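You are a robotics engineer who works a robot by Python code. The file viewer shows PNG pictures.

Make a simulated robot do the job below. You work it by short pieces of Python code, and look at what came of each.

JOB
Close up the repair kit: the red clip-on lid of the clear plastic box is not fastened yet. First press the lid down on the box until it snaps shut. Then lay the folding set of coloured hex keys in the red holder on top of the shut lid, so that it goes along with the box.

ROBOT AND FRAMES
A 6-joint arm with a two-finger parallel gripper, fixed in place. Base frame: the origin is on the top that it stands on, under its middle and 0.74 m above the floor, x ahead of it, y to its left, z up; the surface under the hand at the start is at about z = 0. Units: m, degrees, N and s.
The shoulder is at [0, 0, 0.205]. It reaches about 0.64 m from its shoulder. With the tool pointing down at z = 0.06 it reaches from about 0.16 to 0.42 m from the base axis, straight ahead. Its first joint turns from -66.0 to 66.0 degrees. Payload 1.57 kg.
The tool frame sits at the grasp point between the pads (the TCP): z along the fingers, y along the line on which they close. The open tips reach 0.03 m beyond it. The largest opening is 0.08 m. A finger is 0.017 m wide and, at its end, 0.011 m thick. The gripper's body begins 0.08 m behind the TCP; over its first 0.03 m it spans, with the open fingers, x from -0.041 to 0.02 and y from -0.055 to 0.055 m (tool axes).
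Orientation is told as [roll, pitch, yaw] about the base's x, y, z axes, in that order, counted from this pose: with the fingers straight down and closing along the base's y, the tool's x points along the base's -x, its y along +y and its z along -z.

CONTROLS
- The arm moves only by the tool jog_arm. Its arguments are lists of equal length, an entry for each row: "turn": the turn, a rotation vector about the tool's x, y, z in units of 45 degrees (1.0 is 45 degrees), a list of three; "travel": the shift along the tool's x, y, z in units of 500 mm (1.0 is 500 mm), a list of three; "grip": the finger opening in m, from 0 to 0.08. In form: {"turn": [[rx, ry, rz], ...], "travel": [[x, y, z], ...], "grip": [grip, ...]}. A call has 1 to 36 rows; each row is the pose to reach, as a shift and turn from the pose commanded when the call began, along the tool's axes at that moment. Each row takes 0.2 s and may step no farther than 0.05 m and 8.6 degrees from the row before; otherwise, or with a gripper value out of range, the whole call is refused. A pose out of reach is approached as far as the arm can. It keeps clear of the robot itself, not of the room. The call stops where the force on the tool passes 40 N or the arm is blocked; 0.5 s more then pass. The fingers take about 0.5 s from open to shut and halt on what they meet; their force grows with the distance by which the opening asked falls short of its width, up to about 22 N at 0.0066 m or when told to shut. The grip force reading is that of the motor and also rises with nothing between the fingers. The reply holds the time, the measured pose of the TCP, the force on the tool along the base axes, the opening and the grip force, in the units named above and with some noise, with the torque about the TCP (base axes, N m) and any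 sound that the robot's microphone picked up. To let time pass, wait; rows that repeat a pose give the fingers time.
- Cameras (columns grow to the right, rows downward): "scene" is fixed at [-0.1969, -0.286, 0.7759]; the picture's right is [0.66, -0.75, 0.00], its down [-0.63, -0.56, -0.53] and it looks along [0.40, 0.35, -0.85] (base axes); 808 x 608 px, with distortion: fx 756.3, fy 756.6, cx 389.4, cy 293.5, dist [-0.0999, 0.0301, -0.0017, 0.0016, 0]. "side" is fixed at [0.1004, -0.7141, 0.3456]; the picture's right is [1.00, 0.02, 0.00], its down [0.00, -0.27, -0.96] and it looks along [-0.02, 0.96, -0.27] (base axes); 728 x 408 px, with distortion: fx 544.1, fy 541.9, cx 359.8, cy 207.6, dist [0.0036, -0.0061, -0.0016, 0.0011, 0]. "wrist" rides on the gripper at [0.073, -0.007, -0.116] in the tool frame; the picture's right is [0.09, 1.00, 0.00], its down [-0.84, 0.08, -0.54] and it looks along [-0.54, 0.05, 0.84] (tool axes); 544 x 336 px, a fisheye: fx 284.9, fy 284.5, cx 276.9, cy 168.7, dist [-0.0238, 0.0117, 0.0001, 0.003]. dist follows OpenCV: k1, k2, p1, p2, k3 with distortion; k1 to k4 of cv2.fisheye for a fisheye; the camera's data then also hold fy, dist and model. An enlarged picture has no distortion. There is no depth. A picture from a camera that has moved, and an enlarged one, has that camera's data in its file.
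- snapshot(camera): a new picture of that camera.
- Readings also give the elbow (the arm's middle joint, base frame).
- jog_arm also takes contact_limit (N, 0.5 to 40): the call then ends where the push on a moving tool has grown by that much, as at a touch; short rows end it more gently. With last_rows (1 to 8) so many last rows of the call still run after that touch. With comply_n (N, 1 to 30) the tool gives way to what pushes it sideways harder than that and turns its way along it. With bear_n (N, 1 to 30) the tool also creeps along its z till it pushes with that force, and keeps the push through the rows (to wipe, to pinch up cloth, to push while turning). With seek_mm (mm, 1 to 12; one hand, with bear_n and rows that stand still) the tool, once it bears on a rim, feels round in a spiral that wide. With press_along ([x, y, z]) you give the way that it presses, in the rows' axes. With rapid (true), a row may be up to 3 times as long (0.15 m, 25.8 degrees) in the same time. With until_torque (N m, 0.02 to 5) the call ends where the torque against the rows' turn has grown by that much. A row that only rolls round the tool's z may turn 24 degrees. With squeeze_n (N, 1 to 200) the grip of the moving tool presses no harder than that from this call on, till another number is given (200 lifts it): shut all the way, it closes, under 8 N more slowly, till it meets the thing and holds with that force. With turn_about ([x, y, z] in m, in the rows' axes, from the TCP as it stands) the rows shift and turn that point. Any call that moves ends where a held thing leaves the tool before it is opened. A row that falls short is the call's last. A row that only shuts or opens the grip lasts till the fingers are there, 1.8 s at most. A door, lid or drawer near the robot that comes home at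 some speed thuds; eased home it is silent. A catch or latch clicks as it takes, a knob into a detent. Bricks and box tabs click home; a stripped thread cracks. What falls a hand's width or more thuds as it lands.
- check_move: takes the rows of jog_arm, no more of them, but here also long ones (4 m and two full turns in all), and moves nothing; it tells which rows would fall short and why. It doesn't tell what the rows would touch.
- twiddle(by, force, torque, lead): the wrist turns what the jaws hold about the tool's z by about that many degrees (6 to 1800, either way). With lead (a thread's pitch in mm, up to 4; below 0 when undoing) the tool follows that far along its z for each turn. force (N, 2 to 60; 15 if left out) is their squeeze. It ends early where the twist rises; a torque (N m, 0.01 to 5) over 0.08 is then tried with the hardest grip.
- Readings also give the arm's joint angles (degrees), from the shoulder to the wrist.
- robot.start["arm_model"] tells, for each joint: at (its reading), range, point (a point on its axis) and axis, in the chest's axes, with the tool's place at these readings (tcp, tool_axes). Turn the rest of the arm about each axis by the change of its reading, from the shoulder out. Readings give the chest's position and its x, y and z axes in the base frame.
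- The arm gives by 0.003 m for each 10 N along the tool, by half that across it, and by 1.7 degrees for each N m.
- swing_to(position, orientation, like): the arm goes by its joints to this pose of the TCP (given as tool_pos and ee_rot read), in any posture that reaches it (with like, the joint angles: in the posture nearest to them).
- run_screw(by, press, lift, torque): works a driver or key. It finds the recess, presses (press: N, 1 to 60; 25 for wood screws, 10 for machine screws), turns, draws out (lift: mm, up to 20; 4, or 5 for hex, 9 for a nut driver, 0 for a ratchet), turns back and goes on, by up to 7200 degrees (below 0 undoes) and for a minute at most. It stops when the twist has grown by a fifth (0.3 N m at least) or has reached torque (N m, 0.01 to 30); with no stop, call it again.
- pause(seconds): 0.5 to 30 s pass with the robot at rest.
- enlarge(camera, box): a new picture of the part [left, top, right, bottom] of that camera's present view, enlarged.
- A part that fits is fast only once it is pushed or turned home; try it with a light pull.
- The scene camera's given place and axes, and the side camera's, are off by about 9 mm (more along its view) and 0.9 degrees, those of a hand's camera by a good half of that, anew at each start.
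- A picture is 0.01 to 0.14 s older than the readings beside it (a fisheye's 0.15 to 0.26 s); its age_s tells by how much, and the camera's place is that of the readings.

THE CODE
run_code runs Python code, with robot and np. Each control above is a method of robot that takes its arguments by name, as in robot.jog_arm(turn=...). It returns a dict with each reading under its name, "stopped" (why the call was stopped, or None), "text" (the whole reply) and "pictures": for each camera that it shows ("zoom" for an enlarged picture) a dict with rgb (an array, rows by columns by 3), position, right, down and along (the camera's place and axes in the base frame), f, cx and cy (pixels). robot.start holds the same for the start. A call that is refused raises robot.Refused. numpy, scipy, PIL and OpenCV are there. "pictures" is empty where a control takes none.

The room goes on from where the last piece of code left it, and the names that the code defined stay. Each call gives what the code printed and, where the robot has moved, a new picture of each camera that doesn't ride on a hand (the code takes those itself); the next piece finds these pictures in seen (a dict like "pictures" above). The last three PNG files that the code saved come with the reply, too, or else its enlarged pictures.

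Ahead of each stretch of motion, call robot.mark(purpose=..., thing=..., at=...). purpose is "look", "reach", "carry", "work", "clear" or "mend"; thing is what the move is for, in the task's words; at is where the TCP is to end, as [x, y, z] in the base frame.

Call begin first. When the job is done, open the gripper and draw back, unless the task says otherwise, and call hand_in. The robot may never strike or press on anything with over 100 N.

Request:
begin()

```text
The code runs in /workdir/runs/start0.
t: 0.0
tool_pos: [0.2288, -0.0142, 0.2792]
ee_rot: [0.1, 0.0, 0.0]
contact_force: [-0.2, -0.3, 0.3]
ft_torque: [0.0, 0.02, 0.01]
width: 0.0801
gripper_force: 0.0
joint angles: [-6.5, 4.6, 0.0, 73.2, 0.1, 102.1, 6.5]
elbow: [0.0411, 0.0051, 0.4298]
chest position: [-0.0005, 0.0008, 0.2056]
chest axes: [[1.0, 0.0002, 0.0], [-0.0002, 1.0, 0.0], [0.0, 0.0, 1.0]]
at 0 s; pictures: scene, side
```

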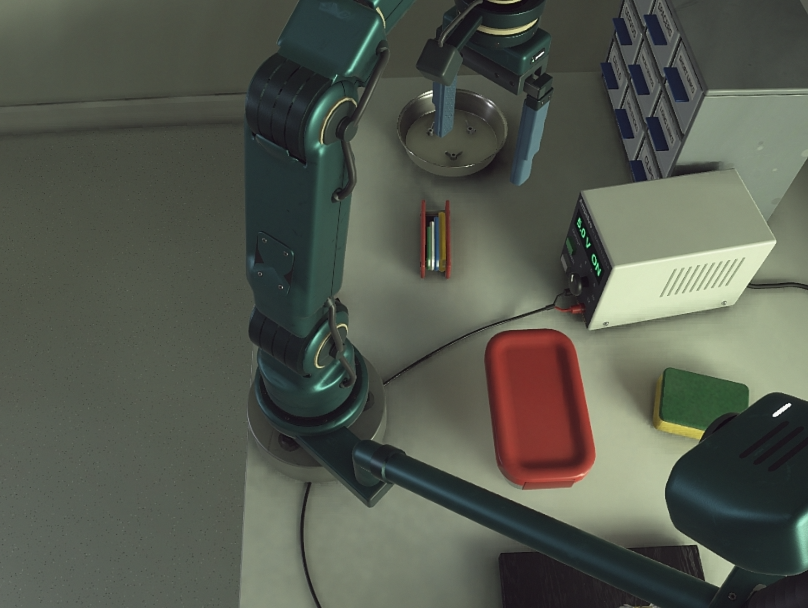

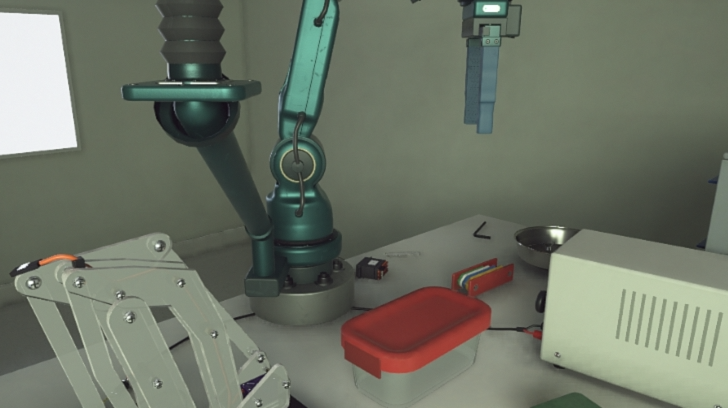

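```python
from PIL import Image
print(robot.start.keys())
print(robot.start["arm_model"])
for k,v in robot.start['pictures'].items():
    print(k,{a:b for a,b in v.items() if a!='rgb'})
z1=robot.enlarge(camera="scene",box=[450,310,640,500])
z2=robot.enlarge(camera="side",box=[320,250,530,408])
z3=robot.enlarge(camera="scene",box=[385,185,490,290])
for z in (z1,z2,z3):
    print(z['text']); print({a:(b if a!='rgb' else b.shape) for a,b in z['pictures']['zoom'].items()})
```

```text
dict_keys(['stopped', 'text', 't', 'tool_pos', 'ee_rot', 'contact_force', 'ft_torque', 'width', 'gripper_force', 'joint angles', 'elbow', 'chest position', 'chest axes', 'pictures', 'arm_model'])
{'at': [-6.53, 4.6, 0.0, 73.17, 0.05, 102.14, 6.5], 'range': [[-64.0, 64.0], [-84.0, 118.0], [0.0, 0.0], [2.0, 147.0], [-164.0, 164.0], [-115.0, 115.0], [-172.0, 172.0]], 'point': [[0.0, 0.0, -0.105], [0.0, 0.0, 0.0], [0.0054, 0.0006, 0.0678], [0.0413, 0.0047, 0.2242], [0.0964, 0.011, 0.2602], [0.2286, -0.0145, 0.288], [0.2287, -0.0145, 0.229]], 'axis': [[0.0, 0.0, -1.0], [-0.1137, 0.9935, 0.0], [0.0, 0.0, 0.0], [-0.1137, 0.9935, 0.0], [0.971, 0.1111, 0.2119], [-0.1139, 0.9935, 0.0009], [0.0015, 0.001, -1.0]], 'slides': [False, False, False, False, False, False, False], 'tcp': [0.2289, -0.0143, 0.074], 'tool_axes': [[-1.0, -0.0006, -0.0015], [-0.0006, 1.0, 0.001], [0.0015, 0.001, -1.0]]}
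scene {'position': array([-0.1969, -0.286 ,  0.7759]), 'right': array([ 0.6629, -0.7488,  0.    ]), 'down': array([-0.6332, -0.5606, -0.5337]), 'along': array([ 0.3996,  0.3537, -0.8457]), 'f': 756.3, 'cx': 389.4, 'cy': 293.5, 'fy': 756.6, 'dist': array([-0.0999,  0.0301, -0.0017,  0.0016,  0.    ]), 'model': 'radial', 'age_s': 0.035}
wrist {'position': array([ 0.1555, -0.0218,  0.3959]), 'right': array([-9.370e-02,  9.956e-01,  3.000e-04]), 'down': array([0.835 , 0.0784, 0.5445]), 'along': array([ 0.5421,  0.0512, -0.8387]), 'f': 284.9, 'cx': 276.9, 'cy': 168.7, 'fy': 284.5, 'dist': array([-0.0238,  0.0117,  0.0001,  0.003 ]), 'model': 'fisheye', 'age_s': 0.2}
side {'position': array([ 0.1004, -0.7141,  0.3456]), 'right': array([0.9999, 0.016 , 0.    ]), 'down': array([ 0.0043, -0.2697, -0.9629]), 'along': array([-0.0154,  0.9628, -0.2698]), 'f': 544.1, 'cx': 359.8, 'cy': 207.6, 'fy': 541.9, 'dist': array([ 0.0036, -0.0061, -0.0016,  0.0011,  0.    ]), 'model': 'radial', 'age_s': 0.03}
3.14 times; it has an f, cx and cy of its own
{'position': array([-0.1969, -0.286 ,  0.7759]), 'right': array([ 0.6629, -0.7488,  0.    ]), 'down': array([-0.6332, -0.5606, -0.5337]), 'along': array([ 0.3996,  0.3537, -0.8457]), 'f': 2375.7, 'cx': -91.6, 'cy': -52.0, 'age_s': 0.035, 'rgb': (609, 808, 3)}
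2.57 times; it has an f, cx and cy of its own
{'position': array([ 0.1004, -0.7141,  0.3456]), 'right': array([0.9999, 0.016 , 0.    ]), 'down': array([ 0.0043, -0.2697, -0.9629]), 'along': array([-0.0154,  0.9628, -0.2698]), 'f': 1399.2, 'cx': 196.7, 'cy': -109.5, 'age_s': 0.03, 'rgb': (409, 728, 3)}
5.79 times; it has an f, cx and cy of its own
{'position': array([-0.1969, -0.286 ,  0.7759]), 'right': array([ 0.6629, -0.7488,  0.    ]), 'down': array([-0.6332, -0.5606, -0.5337]), 'along': array([ 0.3996,  0.3537, -0.8457]), 'f': 4376.8, 'cx': 124.9, 'cy': 629.2, 'age_s': 0.035, 'rgb': (609, 808, 3)}
at 0 s; pictures: 002_zoom.png, 003_zoom.png, 004_zoom.png
```

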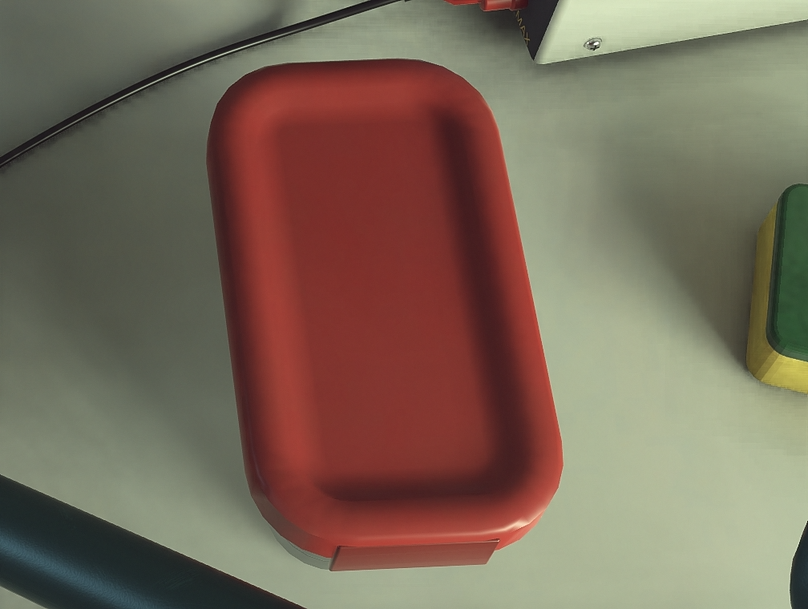

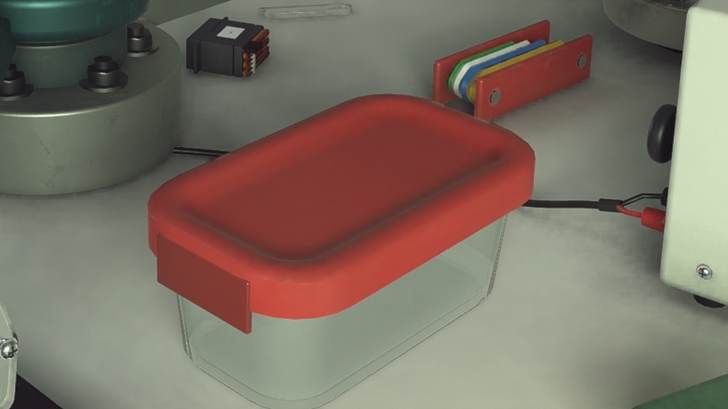

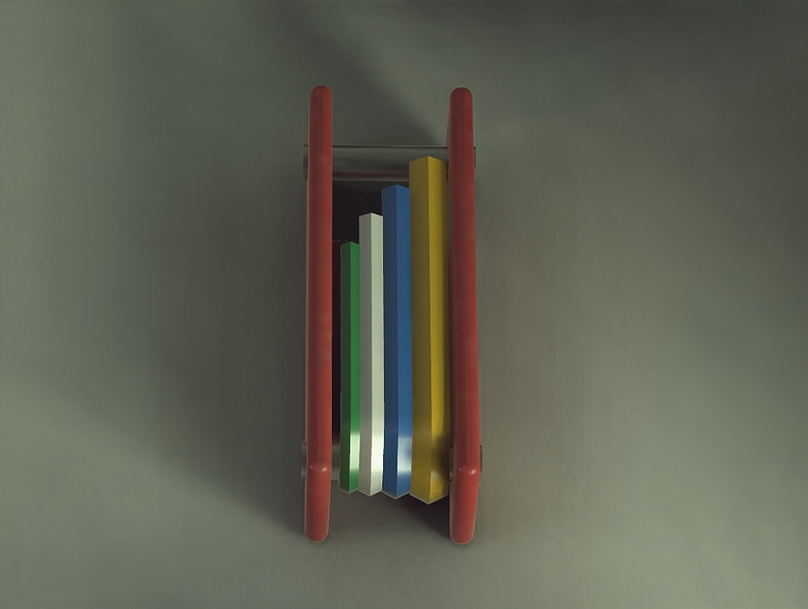

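```python
w0=robot.snapshot(camera="wrist")['pictures']['wrist']
Image.fromarray(w0['rgb']).resize((1088,672),Image.LANCZOS).save('w0.png')
z4=robot.enlarge(camera="side",box=[435,245,535,305])
Image.fromarray(z4['pictures']['zoom']['rgb']).save('z4.png')
z5=robot.enlarge(camera="side",box=[330,280,500,385])
Image.fromarray(z5['pictures']['zoom']['rgb']).resize((1456,818),Image.LANCZOS).save('z5.png')
for z in (z4,z5):
    print(z['text']); print({a:(b if a!='rgb' else b.shape) for a,b in z['pictures']['zoom'].items()})
```

```text
6.78 times; it has an f, cx and cy of its own
{'position': array([ 0.1004, -0.7141,  0.3456]), 'right': array([0.9999, 0.016 , 0.    ]), 'down': array([ 0.0043, -0.2697, -0.9629]), 'along': array([-0.0154,  0.9628, -0.2698]), 'f': 3690.1, 'cx': -484.5, 'cy': -255.1, 'age_s': 0.03, 'rgb': (409, 728, 3)}
3.87 times; it has an f, cx and cy of its own
{'position': array([ 0.1004, -0.7141,  0.3456]), 'right': array([0.9999, 0.016 , 0.    ]), 'down': array([ 0.0043, -0.2697, -0.9629]), 'along': array([-0.0154,  0.9628, -0.2698]), 'f': 2105.8, 'cx': 150.7, 'cy': -281.6, 'age_s': 0.03, 'rgb': (409, 728, 3)}
at 0 s; pictures: w0.png, z4.png, z5.png
```

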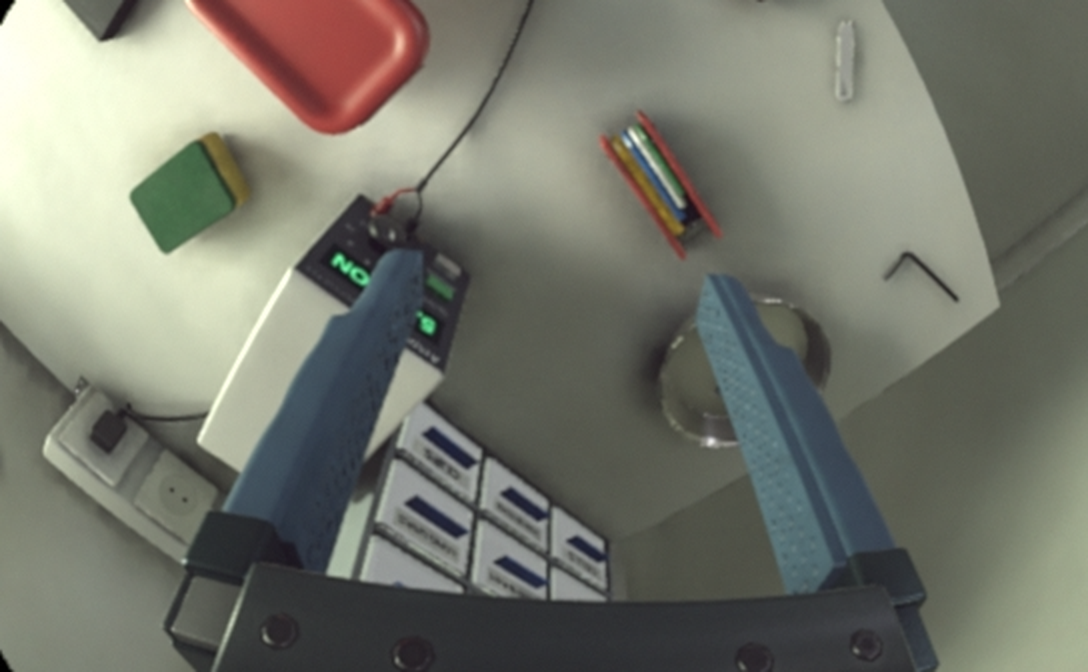

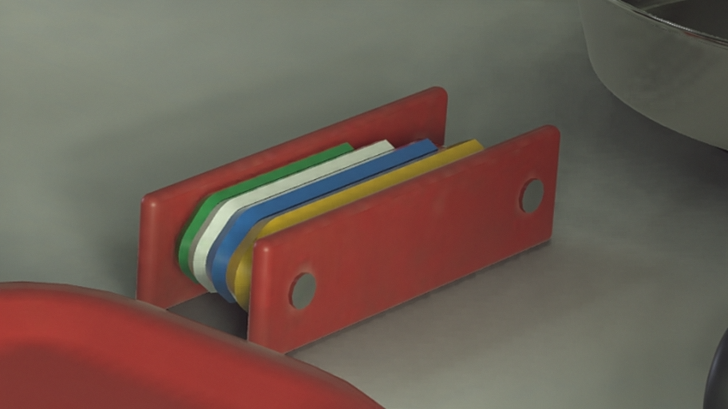

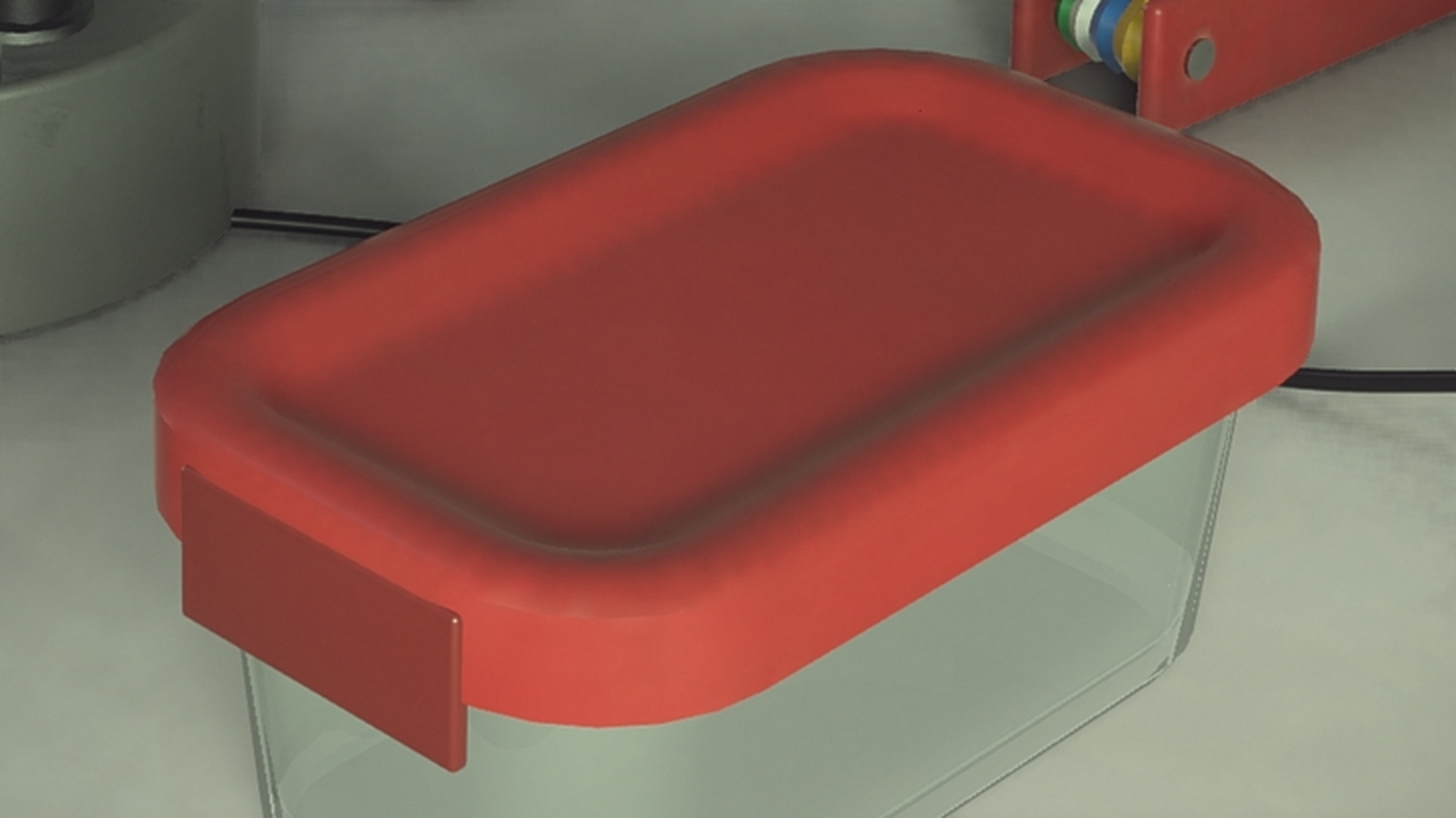

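```python
import cv2
from scipy.spatial.transform import Rotation as Rot
def ray(c,u,v):
    fy=c.get('fy',c['f']); K=np.array([[c['f'],0,c['cx']],[0,fy,c['cy']],[0,0,1.]])
    p=np.array([[[u,v]]],float)
    if c.get('model')=='fisheye': q=cv2.fisheye.undistortPoints(p,K,np.array(c['dist'],float))[0,0]
    elif c.get('model')=='radial': q=cv2.undistortPoints(p,K,np.array(c['dist'],float))[0,0]
    else: q=np.array([(u-c['cx'])/c['f'],(v-c['cy'])/fy])
    d=q[0]*np.array(c['right'])+q[1]*np.array(c['down'])+np.array(c['along'])
    return np.array(c['position']),d/np.linalg.norm(d)
def proj(c,P):
    P=np.atleast_2d(P)-c['position']; X=np.stack([P@c['right'],P@c['down'],P@c['along']],1)
    fy=c.get('fy',c['f']); K=np.array([[c['f'],0,c['cx']],[0,fy,c['cy']],[0,0,1.]])
    if c.get('model')=='fisheye': return cv2.fisheye.projectPoints(X[None],np.zeros(3),np.zeros(3),K,np.array(c['dist'],float))[0][0]
    return cv2.projectPoints(X,np.zeros(3),np.zeros(3),K,np.array(c.get('dist',np.zeros(5)),float))[0][:,0]
def tri(*rs):
    A=np.zeros((3,3));b=np.zeros(3)
    for o,d in rs:
        M=np.eye(3)-np.outer(d,d);A+=M;b+=M@o
    p=np.linalg.solve(A,b)
    return p.round(4),[round(float(np.linalg.norm(np.cross(p-o,d))),4) for o,d in rs]
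def onz(r,z):
    o,d=r; return o+d*(z-o[2])/d[2]
Z1,Z2,Z3,Z4,Z5=[z['pictures']['zoom'] for z in (z1,z2,z3,z4,z5)]
print('tab')
for a,b in [((338,546),(185,466)),((499,540),(458,617)),((330,570),(185,613)),((487,563),(458,770))]:
    print(tri(ray(Z1,*a),ray(Z5,b[0]/2,b[1]/2)))
print('hex')
for a,b,c in [((321,90),(440,90),(721,236)),((319,467),(148,198),(640,114)),((461,92),(553,128),(683,257)),((466,469),(260,242),(603,139))]:
    r1,r2,r3=ray(Z3,*a),ray(Z4,*b),ray(w0,c[0]/2,c[1]/2)
    print(tri(r1,r2),tri(r1,r3),tri(r2,r3),tri(r1,r2,r3))
print(onz(ray(Z3,317,543),0),onz(ray(Z3,462,545),0),onz(ray(Z4,550,243),0))
z6=robot.enlarge(camera="side",box=[430,70,540,145])
z7=robot.enlarge(camera="scene",box=[410,70,570,200])
z8=robot.enlarge(camera="scene",box=[230,330,410,510])
```

```text
tab
(array([ 0.0708, -0.2283,  0.0682]), [0.0075, 0.0075])
(array([ 0.1052, -0.2642,  0.0683]), [0.0076, 0.0076])
(array([ 0.0706, -0.2292,  0.0474]), [0.0075, 0.0075])
(array([ 0.1053, -0.2648,  0.0476]), [0.0078, 0.0078])
hex
(array([0.2938, 0.0855, 0.0358]), [0.0078, 0.0078]) (array([ 0.3178,  0.1206, -0.0205]), [0.0096, 0.0096]) (array([0.3015, 0.1118, 0.0284]), [0.0057, 0.0057]) (array([0.2974, 0.1007, 0.0291]), [0.0132, 0.0085, 0.0108])
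(array([0.2175, 0.0221, 0.0352]), [0.0076, 0.0076]) (array([0.2241, 0.0392, 0.0017]), [0.0061, 0.0061]) (array([0.2213, 0.0389, 0.0317]), [0.0055, 0.0055]) (array([0.2189, 0.0325, 0.0298]), [0.0105, 0.0085, 0.0077])
(array([0.3138, 0.0622, 0.0357]), [0.0079, 0.0079]) (array([ 0.3472,  0.0993, -0.0343]), [0.0077, 0.0077]) (array([0.3218, 0.0869, 0.0284]), [0.0059, 0.0059]) (array([0.3178, 0.0769, 0.0284]), [0.0128, 0.0089, 0.0102])
(array([ 0.2373, -0.0009,  0.0351]), [0.0076, 0.0076]) (array([ 0.2473,  0.0169, -0.0043]), [0.006, 0.006]) (array([0.2418, 0.0174, 0.0304]), [0.0057, 0.0057]) (array([0.2393, 0.0104, 0.0285]), [0.0109, 0.0088, 0.0082])
[0.21294799 0.02231627 0.        ] [ 0.23295603 -0.00105106  0.        ] [0.32991864 0.09063369 0.        ]
at 0 s; pictures: 008_zoom.png, 009_zoom.png, 010_zoom.png
```

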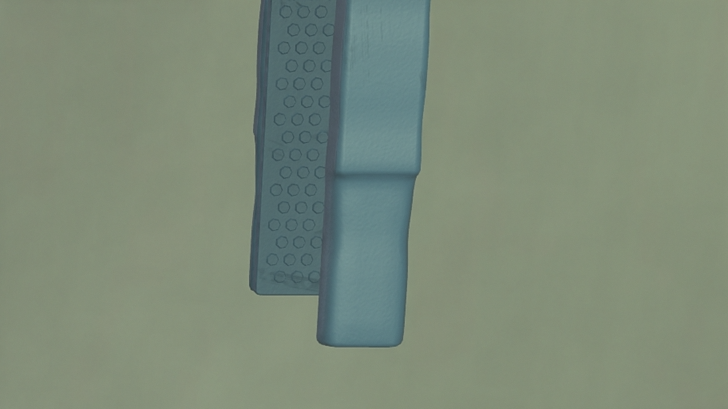

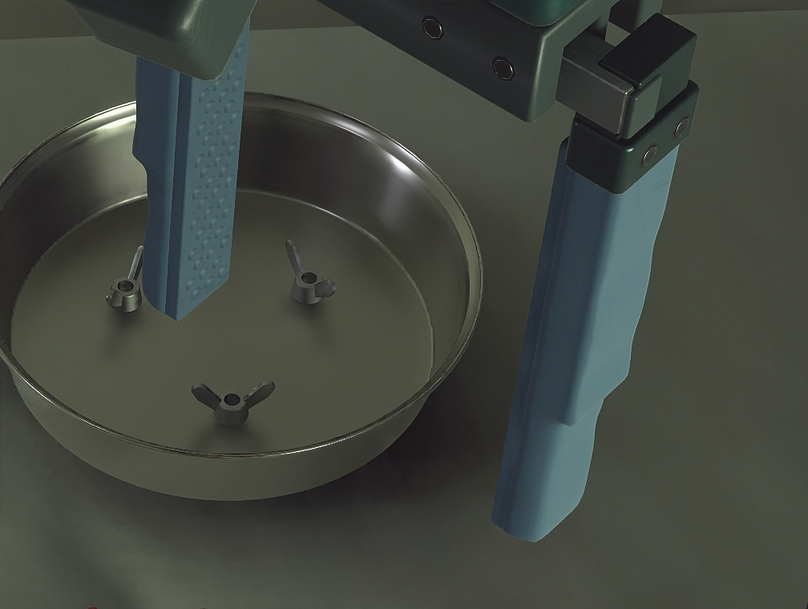

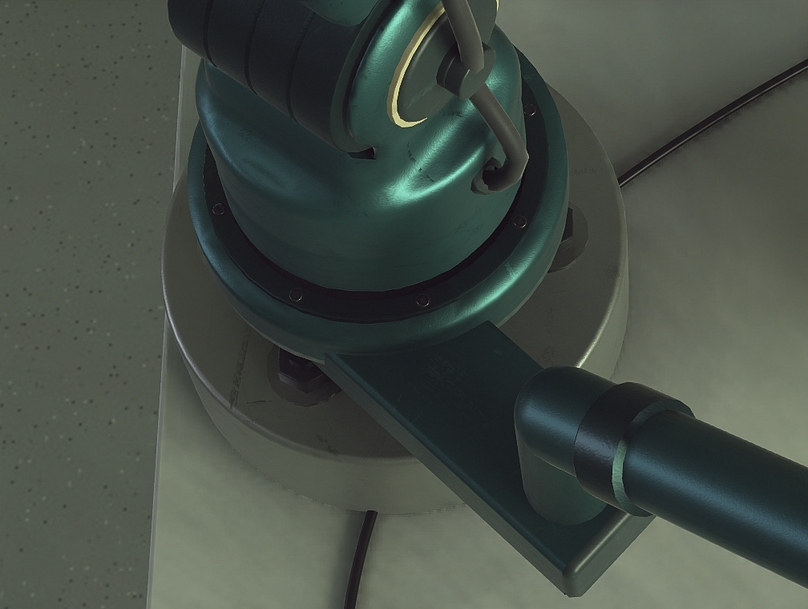

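```python
Z6,Z7,Z8=[z['pictures']['zoom'] for z in (z6,z7,z8)]
tp=np.array(robot.start['tool_pos'])
for nm,c in (('side',Z6),('scene',Z7),('wrist',w0)):
    print(nm)
    for sy in (1,-1):
        for sx in (-1,1):
            print(sy,sx,proj(c,tp+[sx*0.0085,sy*0.04,-0.03]).round(1)*(2 if nm=='wrist' else 1),proj(c,tp+[sx*0.0085,sy*0.051,-0.03]).round(1)*(2 if nm=='wrist' else 1))
Z9=robot.enlarge(camera="side",box=[235,240,375,335])['pictures']['zoom']
Z10=robot.enlarge(camera="side",box=[500,215,728,408])['pictures']['zoom']
Z11=robot.enlarge(camera="scene",box=[540,150,790,340])['pictures']['zoom']
```

```text
side
1 -1 [[213.7 322.6]] [[206.9 317. ]]
1 1 [[282.1 322.8]] [[274.3 317.1]]
-1 -1 [[269.7 369.5]] [[278.4 376.9]]
-1 1 [[346.1 369.7]] [[356.1 377. ]]
scene
1 -1 [[144.  279.2]] [[103.5 253.7]]
1 1 [[195.8 234.9]] [[155.4 210. ]]
-1 -1 [[452.6 472.9]] [[497.  500.8]]
-1 1 [[503.5 425. ]] [[547.8 452.3]]
wrist
1 -1 [[696.  261.6]] [[731.  265.6]]
1 1 [[684.4 311.6]] [[718.  314.8]]
-1 -1 [[418.4 237.6]] [[381.6 235.6]]
-1 1 [[419.4 290. ]] [[384.2 287.6]]
at 0 s; pictures: 011_zoom.png, 012_zoom.png, 013_zoom.png
```

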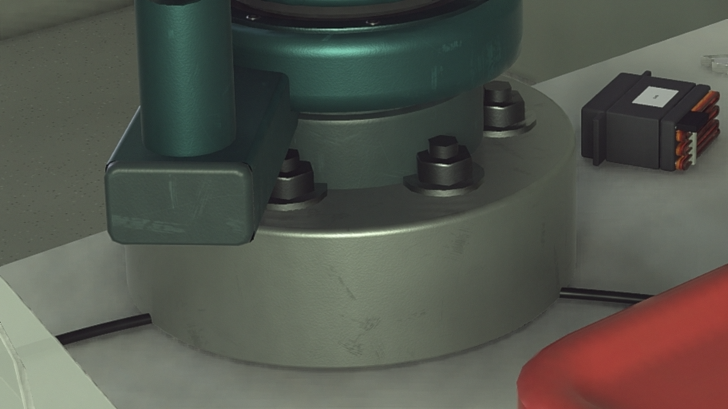

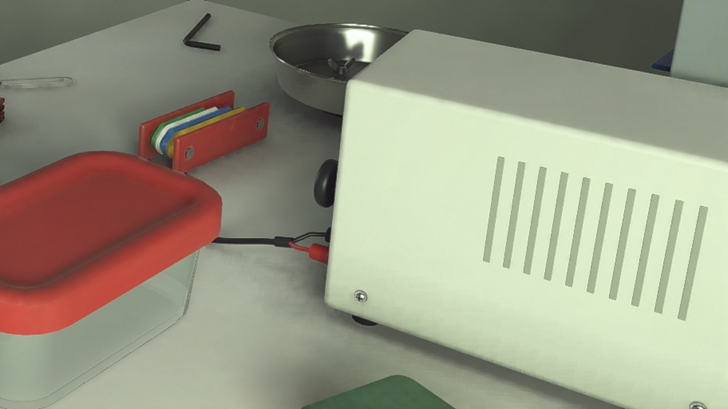

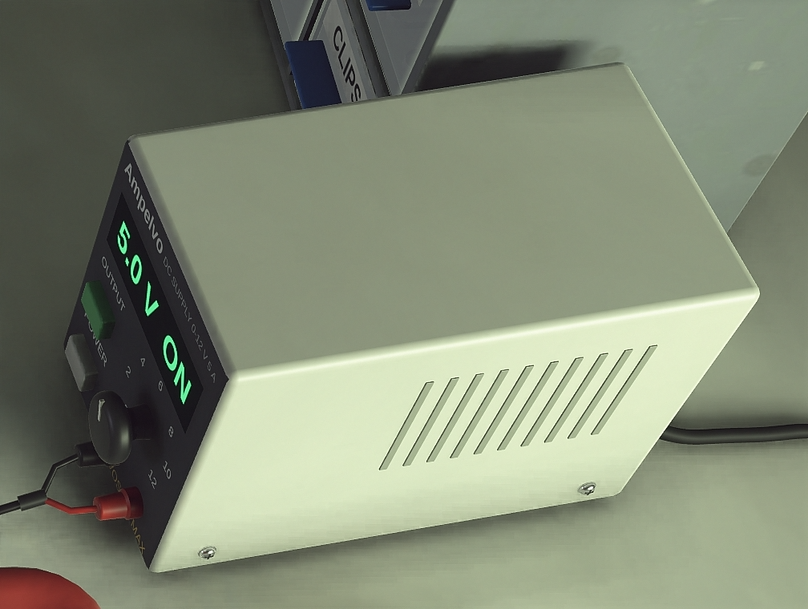

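```python
from scipy.optimize import least_squares
def adj(c,x):
    R=Rot.from_rotvec(x[3:6]).as_matrix(); d=dict(c); d['position']=np.array(c['position'])+x[:3]
    for k in ('right','down','along'): d[k]=R@np.array(c[k])
    return d
# observations: list of (camera idx, cam, uv, sigma_px)
S,D,W=0,1,2
h=lambda p:(p[0]/2-.25,p[1]/2-.25)
pts={
 'tab1':[(S,Z1,(338,546),2),(D,Z5,h((185,466)),2.5)],
 'tab2':[(S,Z1,(499,540),2),(D,Z5,h((458,617)),2.5)],
 'tab3':[(S,Z1,(330,570),2),(D,Z5,h((185,613)),2.5)],
 'tab4':[(S,Z1,(487,563),2),(D,Z5,h((458,770)),2.5)],
 'hLf':[(S,Z3,(321,90),3),(D,Z4,(440,90),3),(W,w0,h((721,236)),1)],
 'hLn':[(S,Z3,(319,467),3),(D,Z4,(148,198),3),(W,w0,h((640,114)),1)],
 'hRf':[(S,Z3,(461,92),3),(D,Z4,(553,128),3),(W,w0,h((683,257)),1)],
 'hRn':[(S,Z3,(466,469),3),(D,Z4,(260,242),3),(W,w0,h((603,139)),1)],
 'screw':[(S,Z11,(207,553),1),(D,Z10,(360.5,296.5),1)],
 'screw2':[(S,Z11,(587,489),1),(D,Z10,(697,408),2)],
 'ps1':[(S,Z11,(232,376),2),(D,Z10,(349,81),2),(W,w0,h((292,268)),1.5)],
 'ps2':[(S,Z11,(133,137),2),(D,Z10,(414,30),2),(W,w0,h((444,374)),1.5)],
 'ps3':[(S,Z11,(758,293),2),(W,w0,h((198,440)),1.5)],
 'sl1':[(S,Z11,(430,382),1.5),(D,Z10,(501,157),1.5)],
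 'sl2':[(S,Z11,(654,346),1.5),(D,Z10,(704,206),1.5)],
 'sl3':[(S,Z11,(383,469),1.5),(D,Z10,(487,261),1.5)],
}
names=list(pts)
P0=np.array([tri(*[ray(c,*uv) for _,c,uv,_ in pts[n]])[0] for n in names])
circ_top=[(S,Z8,p) for p in [(163,260),(170,320),(200,378),(260,428),(330,453),(400,458),(626,230),(615,170),(590,122)]]+[(D,Z9,p) for p in [(320,235),(400,230),(480,213),(545,183),(572,150)]]
circ_bot=[(S,Z8,p) for p in [(250,474),(300,499),(360,511),(430,511)]]+[(D,Z9,p) for p in [(200,350),(260,364),(330,368),(400,363),(480,346),(540,318)]]
def res(x):
    cams=x[:18].reshape(3,6); r0,ht,hw,tl=x[18:22]; P=x[22:].reshape(-1,3); out=[]
    for i,(sp,sr) in enumerate([(0.006,0.009),(0.006,0.009),(0.0035,0.006)]):
        out+=list(cams[i,:3]/sp)+list(cams[i,3:]/sr)
    for n,p in zip(names,P):
        for i,c,uv,s in pts[n]: out+=list((proj(adj(c,cams[i]),p)[0]-uv)/s)
    F=[(S,Z7,(178,320),(-1,1,.04),3),(S,Z7,(229,279),(1,1,.04),3),(S,Z7,(492,521),(-1,-1,.04),3),
       (D,Z6,(257,294),(-1,1,.04),4),(D,Z6,(317,341),(-1,-1,.04),4),(D,Z6,(364,347),(0,-1,.051),4),
       (W,w0,h((422,251)),(-1,-1,.04),1),(W,w0,h((708,275)),(-1,1,.04),1)]
    for i,c,uv,(sx,sy,yy),s in F: out+=list((proj(adj(c,cams[i]),tp+[sx*hw,sy*yy,-tl])[0]-uv)/s)
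    out+=[(hw-.0085)/.0005,(tl-.03)/.001]
    for i,c,uv in circ_top: out.append((np.linalg.norm(onz(ray(adj(c,cams[i]),*uv),ht)[:2])-r0)/.001)
    for i,c,uv in circ_bot: out.append((np.linalg.norm(onz(ray(adj(c,cams[i]),*uv),0)[:2])-r0)/.001)
    g=dict(zip(names,P))
    # the holder stands on the table
    out+=list((proj(adj(Z4,cams[D]),[*g['hRf'][:2],0.001])[0]-(546,240))/4)
    out+=list((proj(adj(Z3,cams[S]),[*g['hRn'][:2],0.001])[0]-(462,540))/4)
    out+=list((proj(adj(Z3,cams[S]),[*g['hLn'][:2],0.001])[0]-(317,538))/4)
    for a,b in [('hLf','hLn'),('hRf','hRn'),('hLf','hRf'),('screw','screw2'),('sl1','sl2'),('ps1','ps2')]: out.append((g[a][2]-g[b][2])/.0007)
    return np.array(out)
x0=np.r_[np.zeros(18),.075,.04,.0085,.03,P0.ravel()]
sol=least_squares(res,x0,x_scale=0.01,loss='soft_l1',f_scale=2)
CAM=sol.x[:18].reshape(3,6); print(CAM.round(4),sol.x[18:22],sol.cost)
G=dict(zip(names,sol.x[22:].reshape(-1,3)))
for n in names: print(n,G[n].round(4))
print(res(sol.x).round(1))
```

```text
[[ 0.0043  0.0014 -0.0002  0.0094 -0.002   0.0119]
 [-0.004   0.0067 -0.0057 -0.0026  0.0002  0.0061]
 [-0.0018 -0.0012 -0.0056 -0.0043 -0.0067 -0.0064]] [0.07343848 0.04447597 0.00811117 0.02988613] 24.9016096603169
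tab1 [ 0.0704 -0.2184  0.0627]
tab2 [ 0.1052 -0.2539  0.0627]
tab3 [ 0.0703 -0.2192  0.0417]
tab4 [ 0.1053 -0.2544  0.0418]
hLf [0.2942 0.1044 0.0277]
hLn [0.2169 0.0377 0.0278]
hRf [0.3146 0.0807 0.0276]
hRn [0.2371 0.0148 0.0277]
screw [ 0.3017 -0.1706  0.0195]
screw2 [ 0.4211 -0.2617  0.0197]
ps1 [ 0.2898 -0.156   0.1338]
ps2 [ 0.3536 -0.0726  0.1339]
ps3 [ 0.4417 -0.2695  0.13  ]
sl1 [ 0.3476 -0.2037  0.1141]
sl2 [ 0.4122 -0.2531  0.1142]
sl3 [ 0.3477 -0.2042  0.0594]
[ 0.7  0.2 -0.   1.  -0.2  1.3 -0.7  1.1 -1.  -0.3  0.   0.7 -0.5 -0.4
 -1.6 -0.7 -1.1 -1.1 -0.1  0.1  0.1 -0.1  0.  -0.1 -0.1  0.  -0.1  0.1
  0.1 -0.1  0.1 -0.2 -0.2  0.1 -0.2 -0.6 -0.1  0.  -1.  -0.6  0.4  0.4
  0.1  0.1  1.6  0.6  0.4 -0.5 -0.1  0.2 -0.5 -0.   0.4  0.3  0.   0.
  0.5  0.9  0.2 -0.1 -0.3 -0.1 -0.3  0.1  0.4  0.2 -0.3 -0.1  0.2 -0.
 -0.7  0.  -0.8 -0.   0.4  0.3 -1.4  0.5 -0.   0.1 -0.   0.2  0.   0.
 -0.  -0.1 -0.1  0.1  0.1  0.   0.1 -0.2 -0.2  0.2  1.1  0.3  0.7 -0.
 -0.8 -1.3 -0.2  0.2 -0.4 -0.2 -0.4  0.1  0.5 -0.2 -0.2 -0.5 -0.8 -0.1
 -0.5  0.  -0.  -1.  -1.8 -1.7 -0.1  0.4  0.8  0.6  0.2  0.  -0.2 -0.8
  3.1  1.8  0.2  0.3  0.8  0.2 -0.7 -1.  -0.1  0.3 -0.6 -0.7 -0.6  0.3
 -0.2  0.5 -0.2 -0.1  0.  -0.4 -0.1 -0.1]
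at 0 s; pictures: none, as the robot has not moved
```

```python
def redmask(rgb):
    r=rgb.astype(float); return ((r[...,0]>1.35*r[...,1])&(r[...,0]>50)).astype(np.uint8)
def contour(rgb,seed):
    m=redmask(rgb); m=cv2.morphologyEx(m,cv2.MORPH_CLOSE,np.ones((5,5)))
    cs,_=cv2.findContours(m,cv2.RETR_EXTERNAL,cv2.CHAIN_APPROX_NONE)
    return max(cs,key=cv2.contourArea)[:,0].astype(float)
c1=contour(Z1['rgb'],None); c5=contour(Z5['rgb'],None)
c1=c1[~((c1[:,1]>535)&(c1[:,0]>325)&(c1[:,0]<502))][::12]
c5=c5[~((c5[:,0]>500)&(c5[:,1]<70))]; c5=c5[~((c5[:,0]>88)&(c5[:,0]<237)&(c5[:,1]>262))][::12]
def rr(a,b,r,z,n=10):
    o=[]
    for k,(sx,sy) in enumerate([(1,1),(-1,1),(-1,-1),(1,-1)]):
        t=np.linspace(k*np.pi/2,(k+1)*np.pi/2,n); o.append(np.stack([sx*(a-r)+r*np.cos(t),sy*(b-r)+r*np.sin(t),np.full(n,z)],1))
    return np.vstack(o)
def lidpts(p):
    cx,cy,zb,yaw,a,b,r,h1,h2,ins,rx,ry=p
    L=np.vstack([rr(a,b,r,0),rr(a,b,r,h1),rr(a-ins,b-ins,r-ins,h1+h2)])
    return Rot.from_euler('xyz',[rx,ry,yaw]).apply(L)+[cx,cy,zb]
def sd(hull,q):
    A=hull;B=np.roll(hull,-1,0);e=B-A;n=np.stack([e[:,1],-e[:,0]],1);n/=np.linalg.norm(n,axis=1)[:,None]
    return ((q[:,None]-A[None])*n[None]).sum(2).max(1)
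from scipy.spatial import ConvexHull
A1,A5,A2=adj(Z1,CAM[S]),adj(Z5,CAM[D]),adj(Z2,CAM[D])
def lres(p,obs):
    P=lidpts(p);o=[]
    for c,q in obs:
        uv=proj(c,P);o.append(sd(uv[ConvexHull(uv).vertices],q))
    return np.concatenate(o)
p0=[.145,-.18,.05,np.radians(44),.08,.048,.02,.014,.003,.004,0,0]
ls=least_squares(lres,p0,args=([(A1,c1),(A5,c5)],),x_scale=.01,loss='soft_l1')
LID=ls.x;print(LID.round(4),np.degrees(LID[[3,10,11]]),np.std(ls.fun))
im=cv2.resize(Z2['rgb'],None,fx=2,fy=2,interpolation=cv2.INTER_CUBIC)
for u,v in proj(A2,lidpts(LID)): cv2.circle(im,(int(u*2),int(v*2)),2,(0,255,255),-1)
Rl=Rot.from_euler('z',LID[3])
for u,v in proj(A2,Rl.apply(rr(LID[4]-.01,LID[5]-.01,.015,0))+[*LID[:2],0]): cv2.circle(im,(int(u*2),int(v*2)),2,(0,0,255),-1)
Image.fromarray(im).save('fit.png')
SC=adj(robot.start['pictures']['scene'],CAM[S]);SD=adj(robot.start['pictures']['side'],CAM[D])
print('post low',tri(ray(SC,367,456),ray(SD,262,236)))
print('post ball',tri(ray(SC,790,630),ray(SD,198,112)))
print('plate corner',tri(ray(SC,778,394),ray(SD,260,84)))
```

```text
[ 1.477e-01 -1.771e-01  5.130e-02  7.820e-01  8.420e-02  4.850e-02
  2.910e-02  1.550e-02 -6.900e-03  7.500e-03  6.700e-03 -7.000e-04] [ 4.48048549e+01  3.84034715e-01 -3.98050929e-02] 1.2300482624453728
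post low (array([-0.0311, -0.1061,  0.1344]), [0.0005, 0.0005])
post ball (array([ 0.0064, -0.4149,  0.311 ]), [0.0032, 0.0032])
plate corner (array([ 0.0611, -0.3378,  0.3474]), [0.0467, 0.0467])
at 0 s; pictures: fit.png
```

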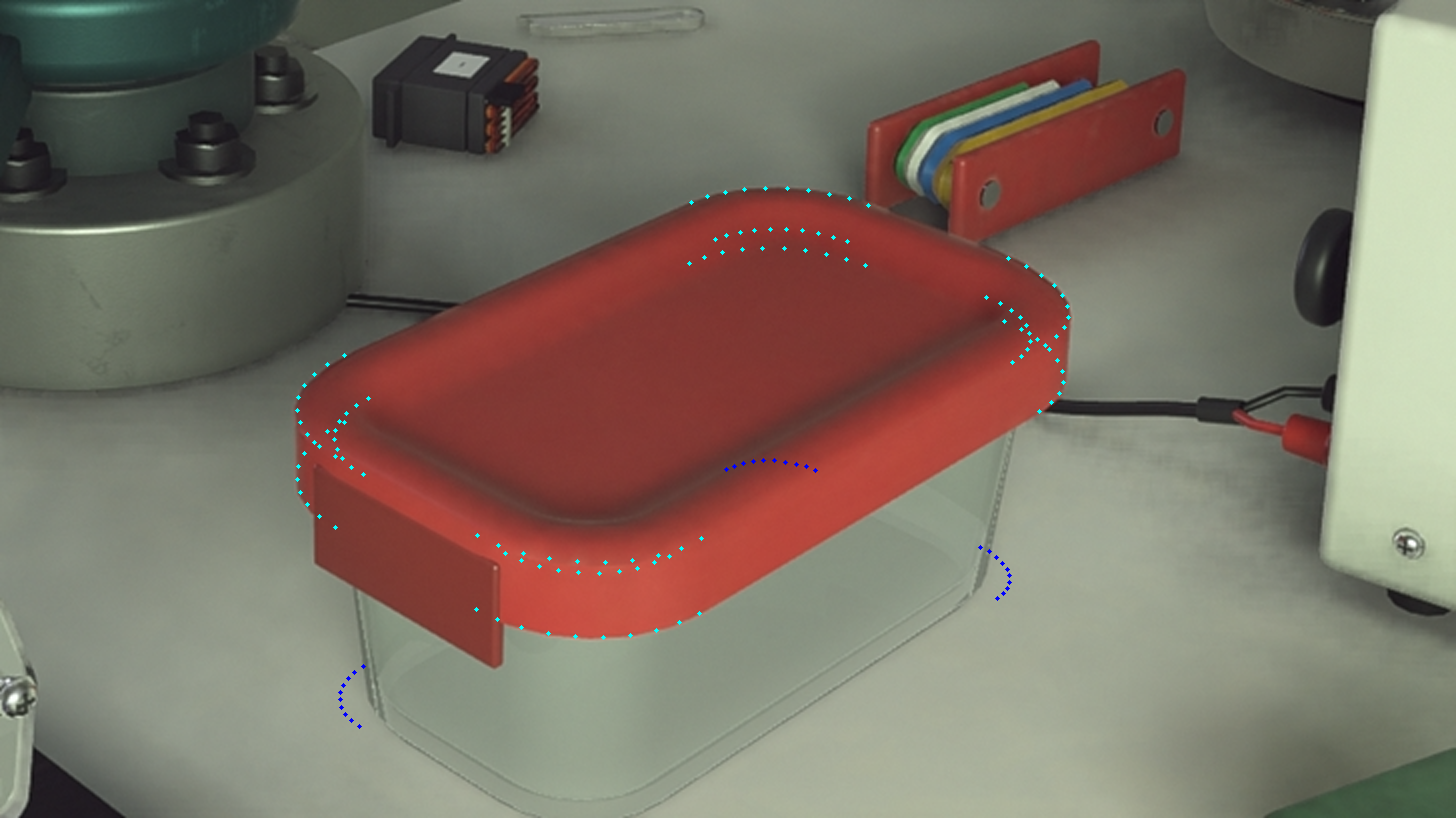

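```python
R0=np.diag([-1.,1,-1])
def Rof(rpy): return Rot.from_euler('xyz',rpy,degrees=True).as_matrix()@R0
last=robot.start
def rows_path(ctrl,rpy,g0,g1,n,gspan=(0,1),rspan=(0,1),frm=None):
    frm=frm or last
    p0=np.array(frm['tool_pos']);Ra=Rof(frm['ee_rot']);Rb=Rof(rpy)
    rv=Rot.from_matrix(Ra.T@Rb).as_rotvec(degrees=True)
    C=np.array([p0]+[np.array(c,float) for c in ctrl]);T=[];V=[];Gs=[];Ps=[]
    sm=lambda t:(lambda u:u*u*(3-2*u))(np.clip(t,0,1))
    for i in range(1,n+1):
        t=i/n;s=sm(t);Q=C.copy()
        while len(Q)>1: Q=Q[:-1]*(1-s)+Q[1:]*s
        Ps.append(Q[0]);V.append((Ra.T@(Q[0]-p0)/.5).tolist())
        T.append((rv*sm((t-rspan[0])/(rspan[1]-rspan[0]))/45).tolist())
        Gs.append(float(g0+(g1-g0)*np.clip((t-gspan[0])/(gspan[1]-gspan[0]),0,1)))
    return dict(turn=T,travel=V,grip=Gs),np.array(Ps)
def go(rows,**k):
    global last
    last=robot.jog_arm(**rows,**k);print(last['text']);return last
LC=LID[:2].copy()
tgt=[*LC,0.110]
rows,Ps=rows_path([[*LC,0.22],tgt],[0,0,44.8],0.08,0.0,13,gspan=(0,.7),rspan=(0,.9))
chk=robot.check_move(**rows);print(chk['text'])
```

```text
every row is in reach
at 0 s; pictures: scene, side
```

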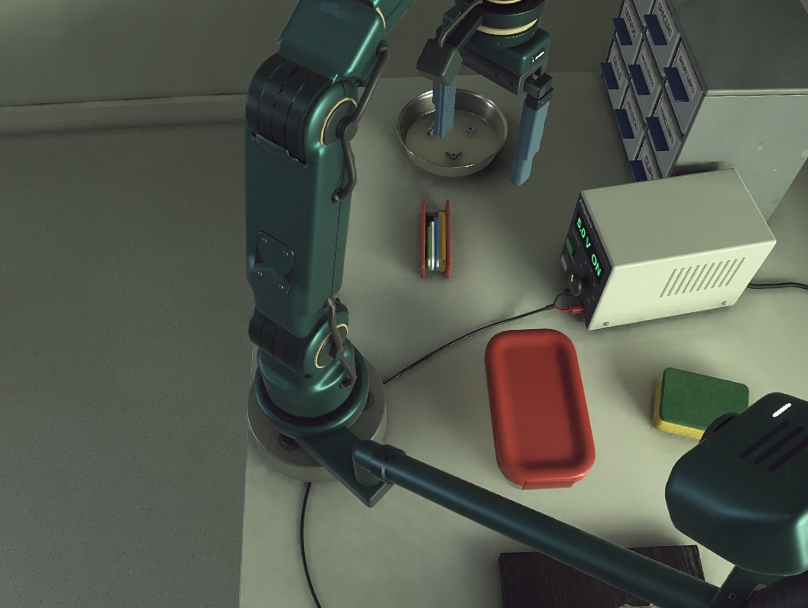

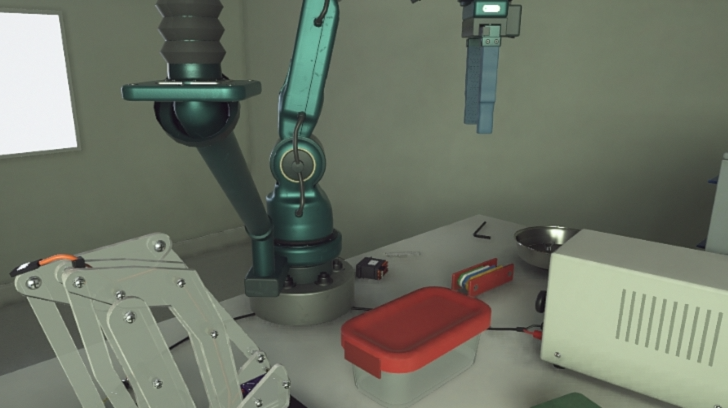

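```python
robot.mark(purpose="reach",thing="red clip-on lid",at=[float(v) for v in tgt])
r=go(rows)
w1=robot.snapshot(camera="wrist")['pictures']['wrist']
Image.fromarray(w1['rgb']).resize((1088,672),Image.LANCZOS).save('w1.png')
Za=robot.enlarge(camera="side",box=[330,280,500,385])['pictures']['zoom']
Image.fromarray(Za['rgb']).save('za.png')
```

```text
t: 3.3
tool_pos: [0.1483, -0.177, 0.1093]
ee_rot: [0.0, -0.2, 45.0]
contact_force: [0.0, 0.0, 0.1]
ft_torque: [-0.02, 0.02, 0.0]
width: 0.0
gripper_force: 17.1
joint angles: [40.0, 9.7, 0.0, 118.5, 0.1, 51.8, -85.0]
elbow: [0.0456, -0.039, 0.4268]
joints allow a turn about the tool's z of: [250.0, -80.0]
chest position: [-0.0005, 0.0008, 0.2056]
chest axes: [[1.0, 0.0, 0.0], [0.0, 1.0, 0.0], [0.0, 0.0, 1.0]]
at 3 s; pictures: scene, side, w1.png, za.png
```

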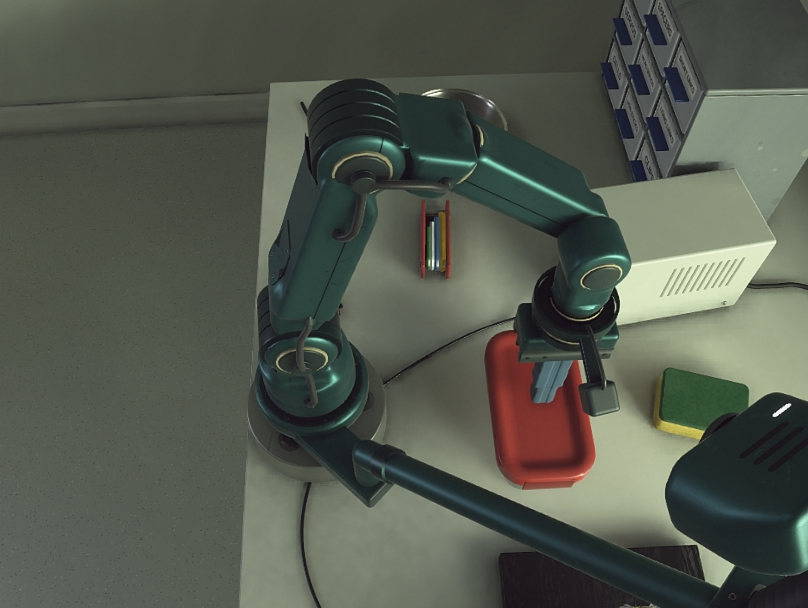

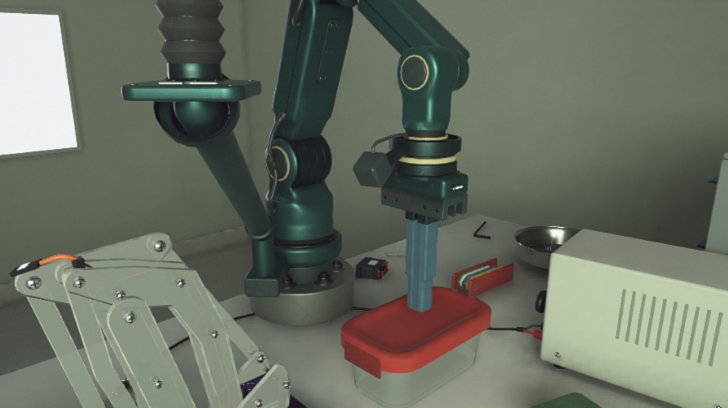

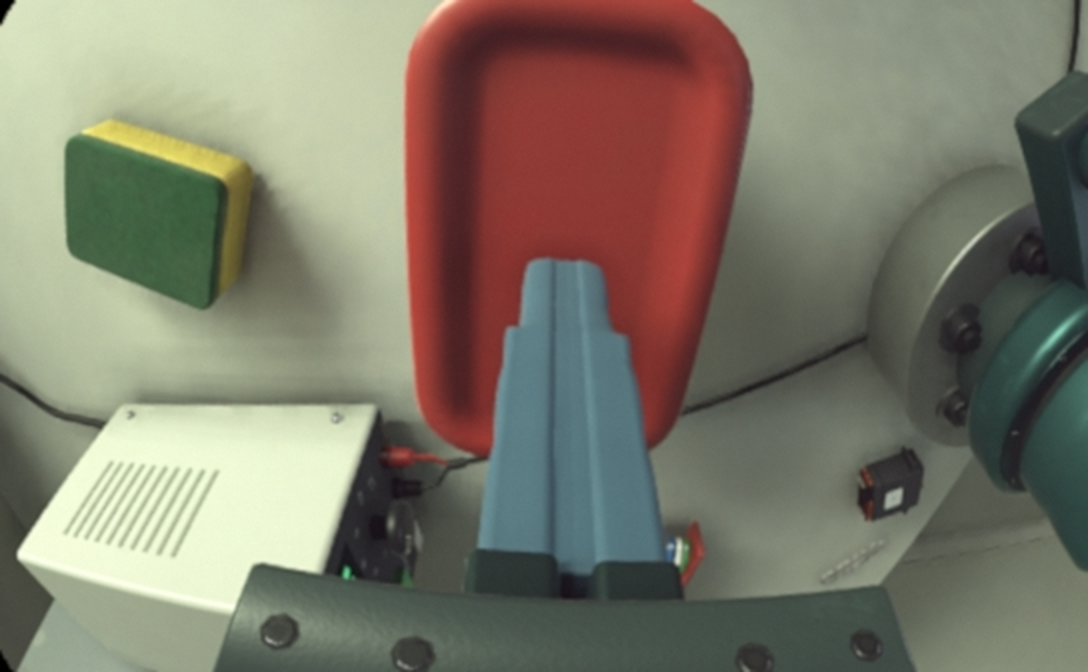

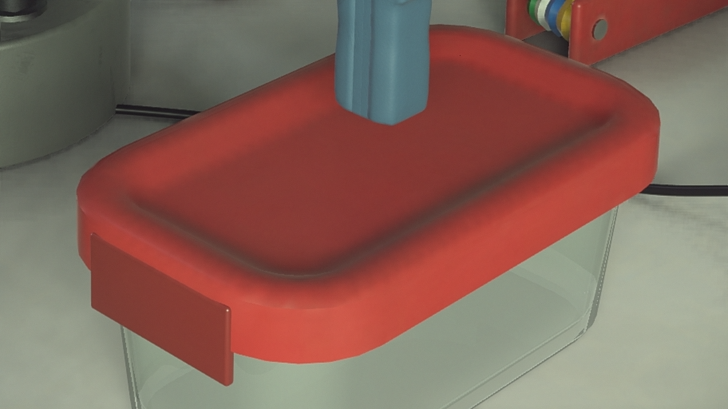

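```python
print(proj(A5,np.array(last['tool_pos'])-[0,0,.03]),proj(A5,[*LC,.064]))
robot.mark(purpose="work",thing="red clip-on lid",at=[float(LC[0]),float(LC[1]),0.088])
d=[.004,.008,.011]+list(np.arange(.013,.0351,.0015))
r=go(dict(turn=[[0,0,0]]*len(d),travel=[[0,0,float(x/.5)] for x in d],grip=[0.0]*len(d)),contact_limit=28)
Zb=robot.enlarge(camera="side",box=[330,280,500,385])['pictures']['zoom']
Image.fromarray(np.vstack([Za['rgb'],Zb['rgb']])).save('zb.png')
```

```text
[[381.96488925 105.58026528]] [[378.01334157 155.97694412]]
t: 6.8
tool_pos: [0.1481, -0.177, 0.0933]
ee_rot: [0.1, -0.1, 45.0]
contact_force: [-0.3, -1.2, 1.9]
ft_torque: [0.02, -0.01, 0.02]
width: 0.0
gripper_force: 17.2
joint angles: [40.2, 12.1, 0.0, 120.6, 0.1, 47.4, -85.2]
elbow: [0.0554, -0.0435, 0.4236]
joints allow a turn about the tool's z of: [250.0, -80.0]
chest position: [-0.0005, 0.0008, 0.2056]
chest axes: [[1.0, 0.0, 0.0], [0.0, 1.0, 0.0], [0.0, 0.0, 1.0]]
heard: snap
stopped in row 15: the force on the tool changed by as much as was asked; the commanded pose now lies on the row's line, as far along as the tool got
at 7 s; pictures: scene, side, zb.png
```

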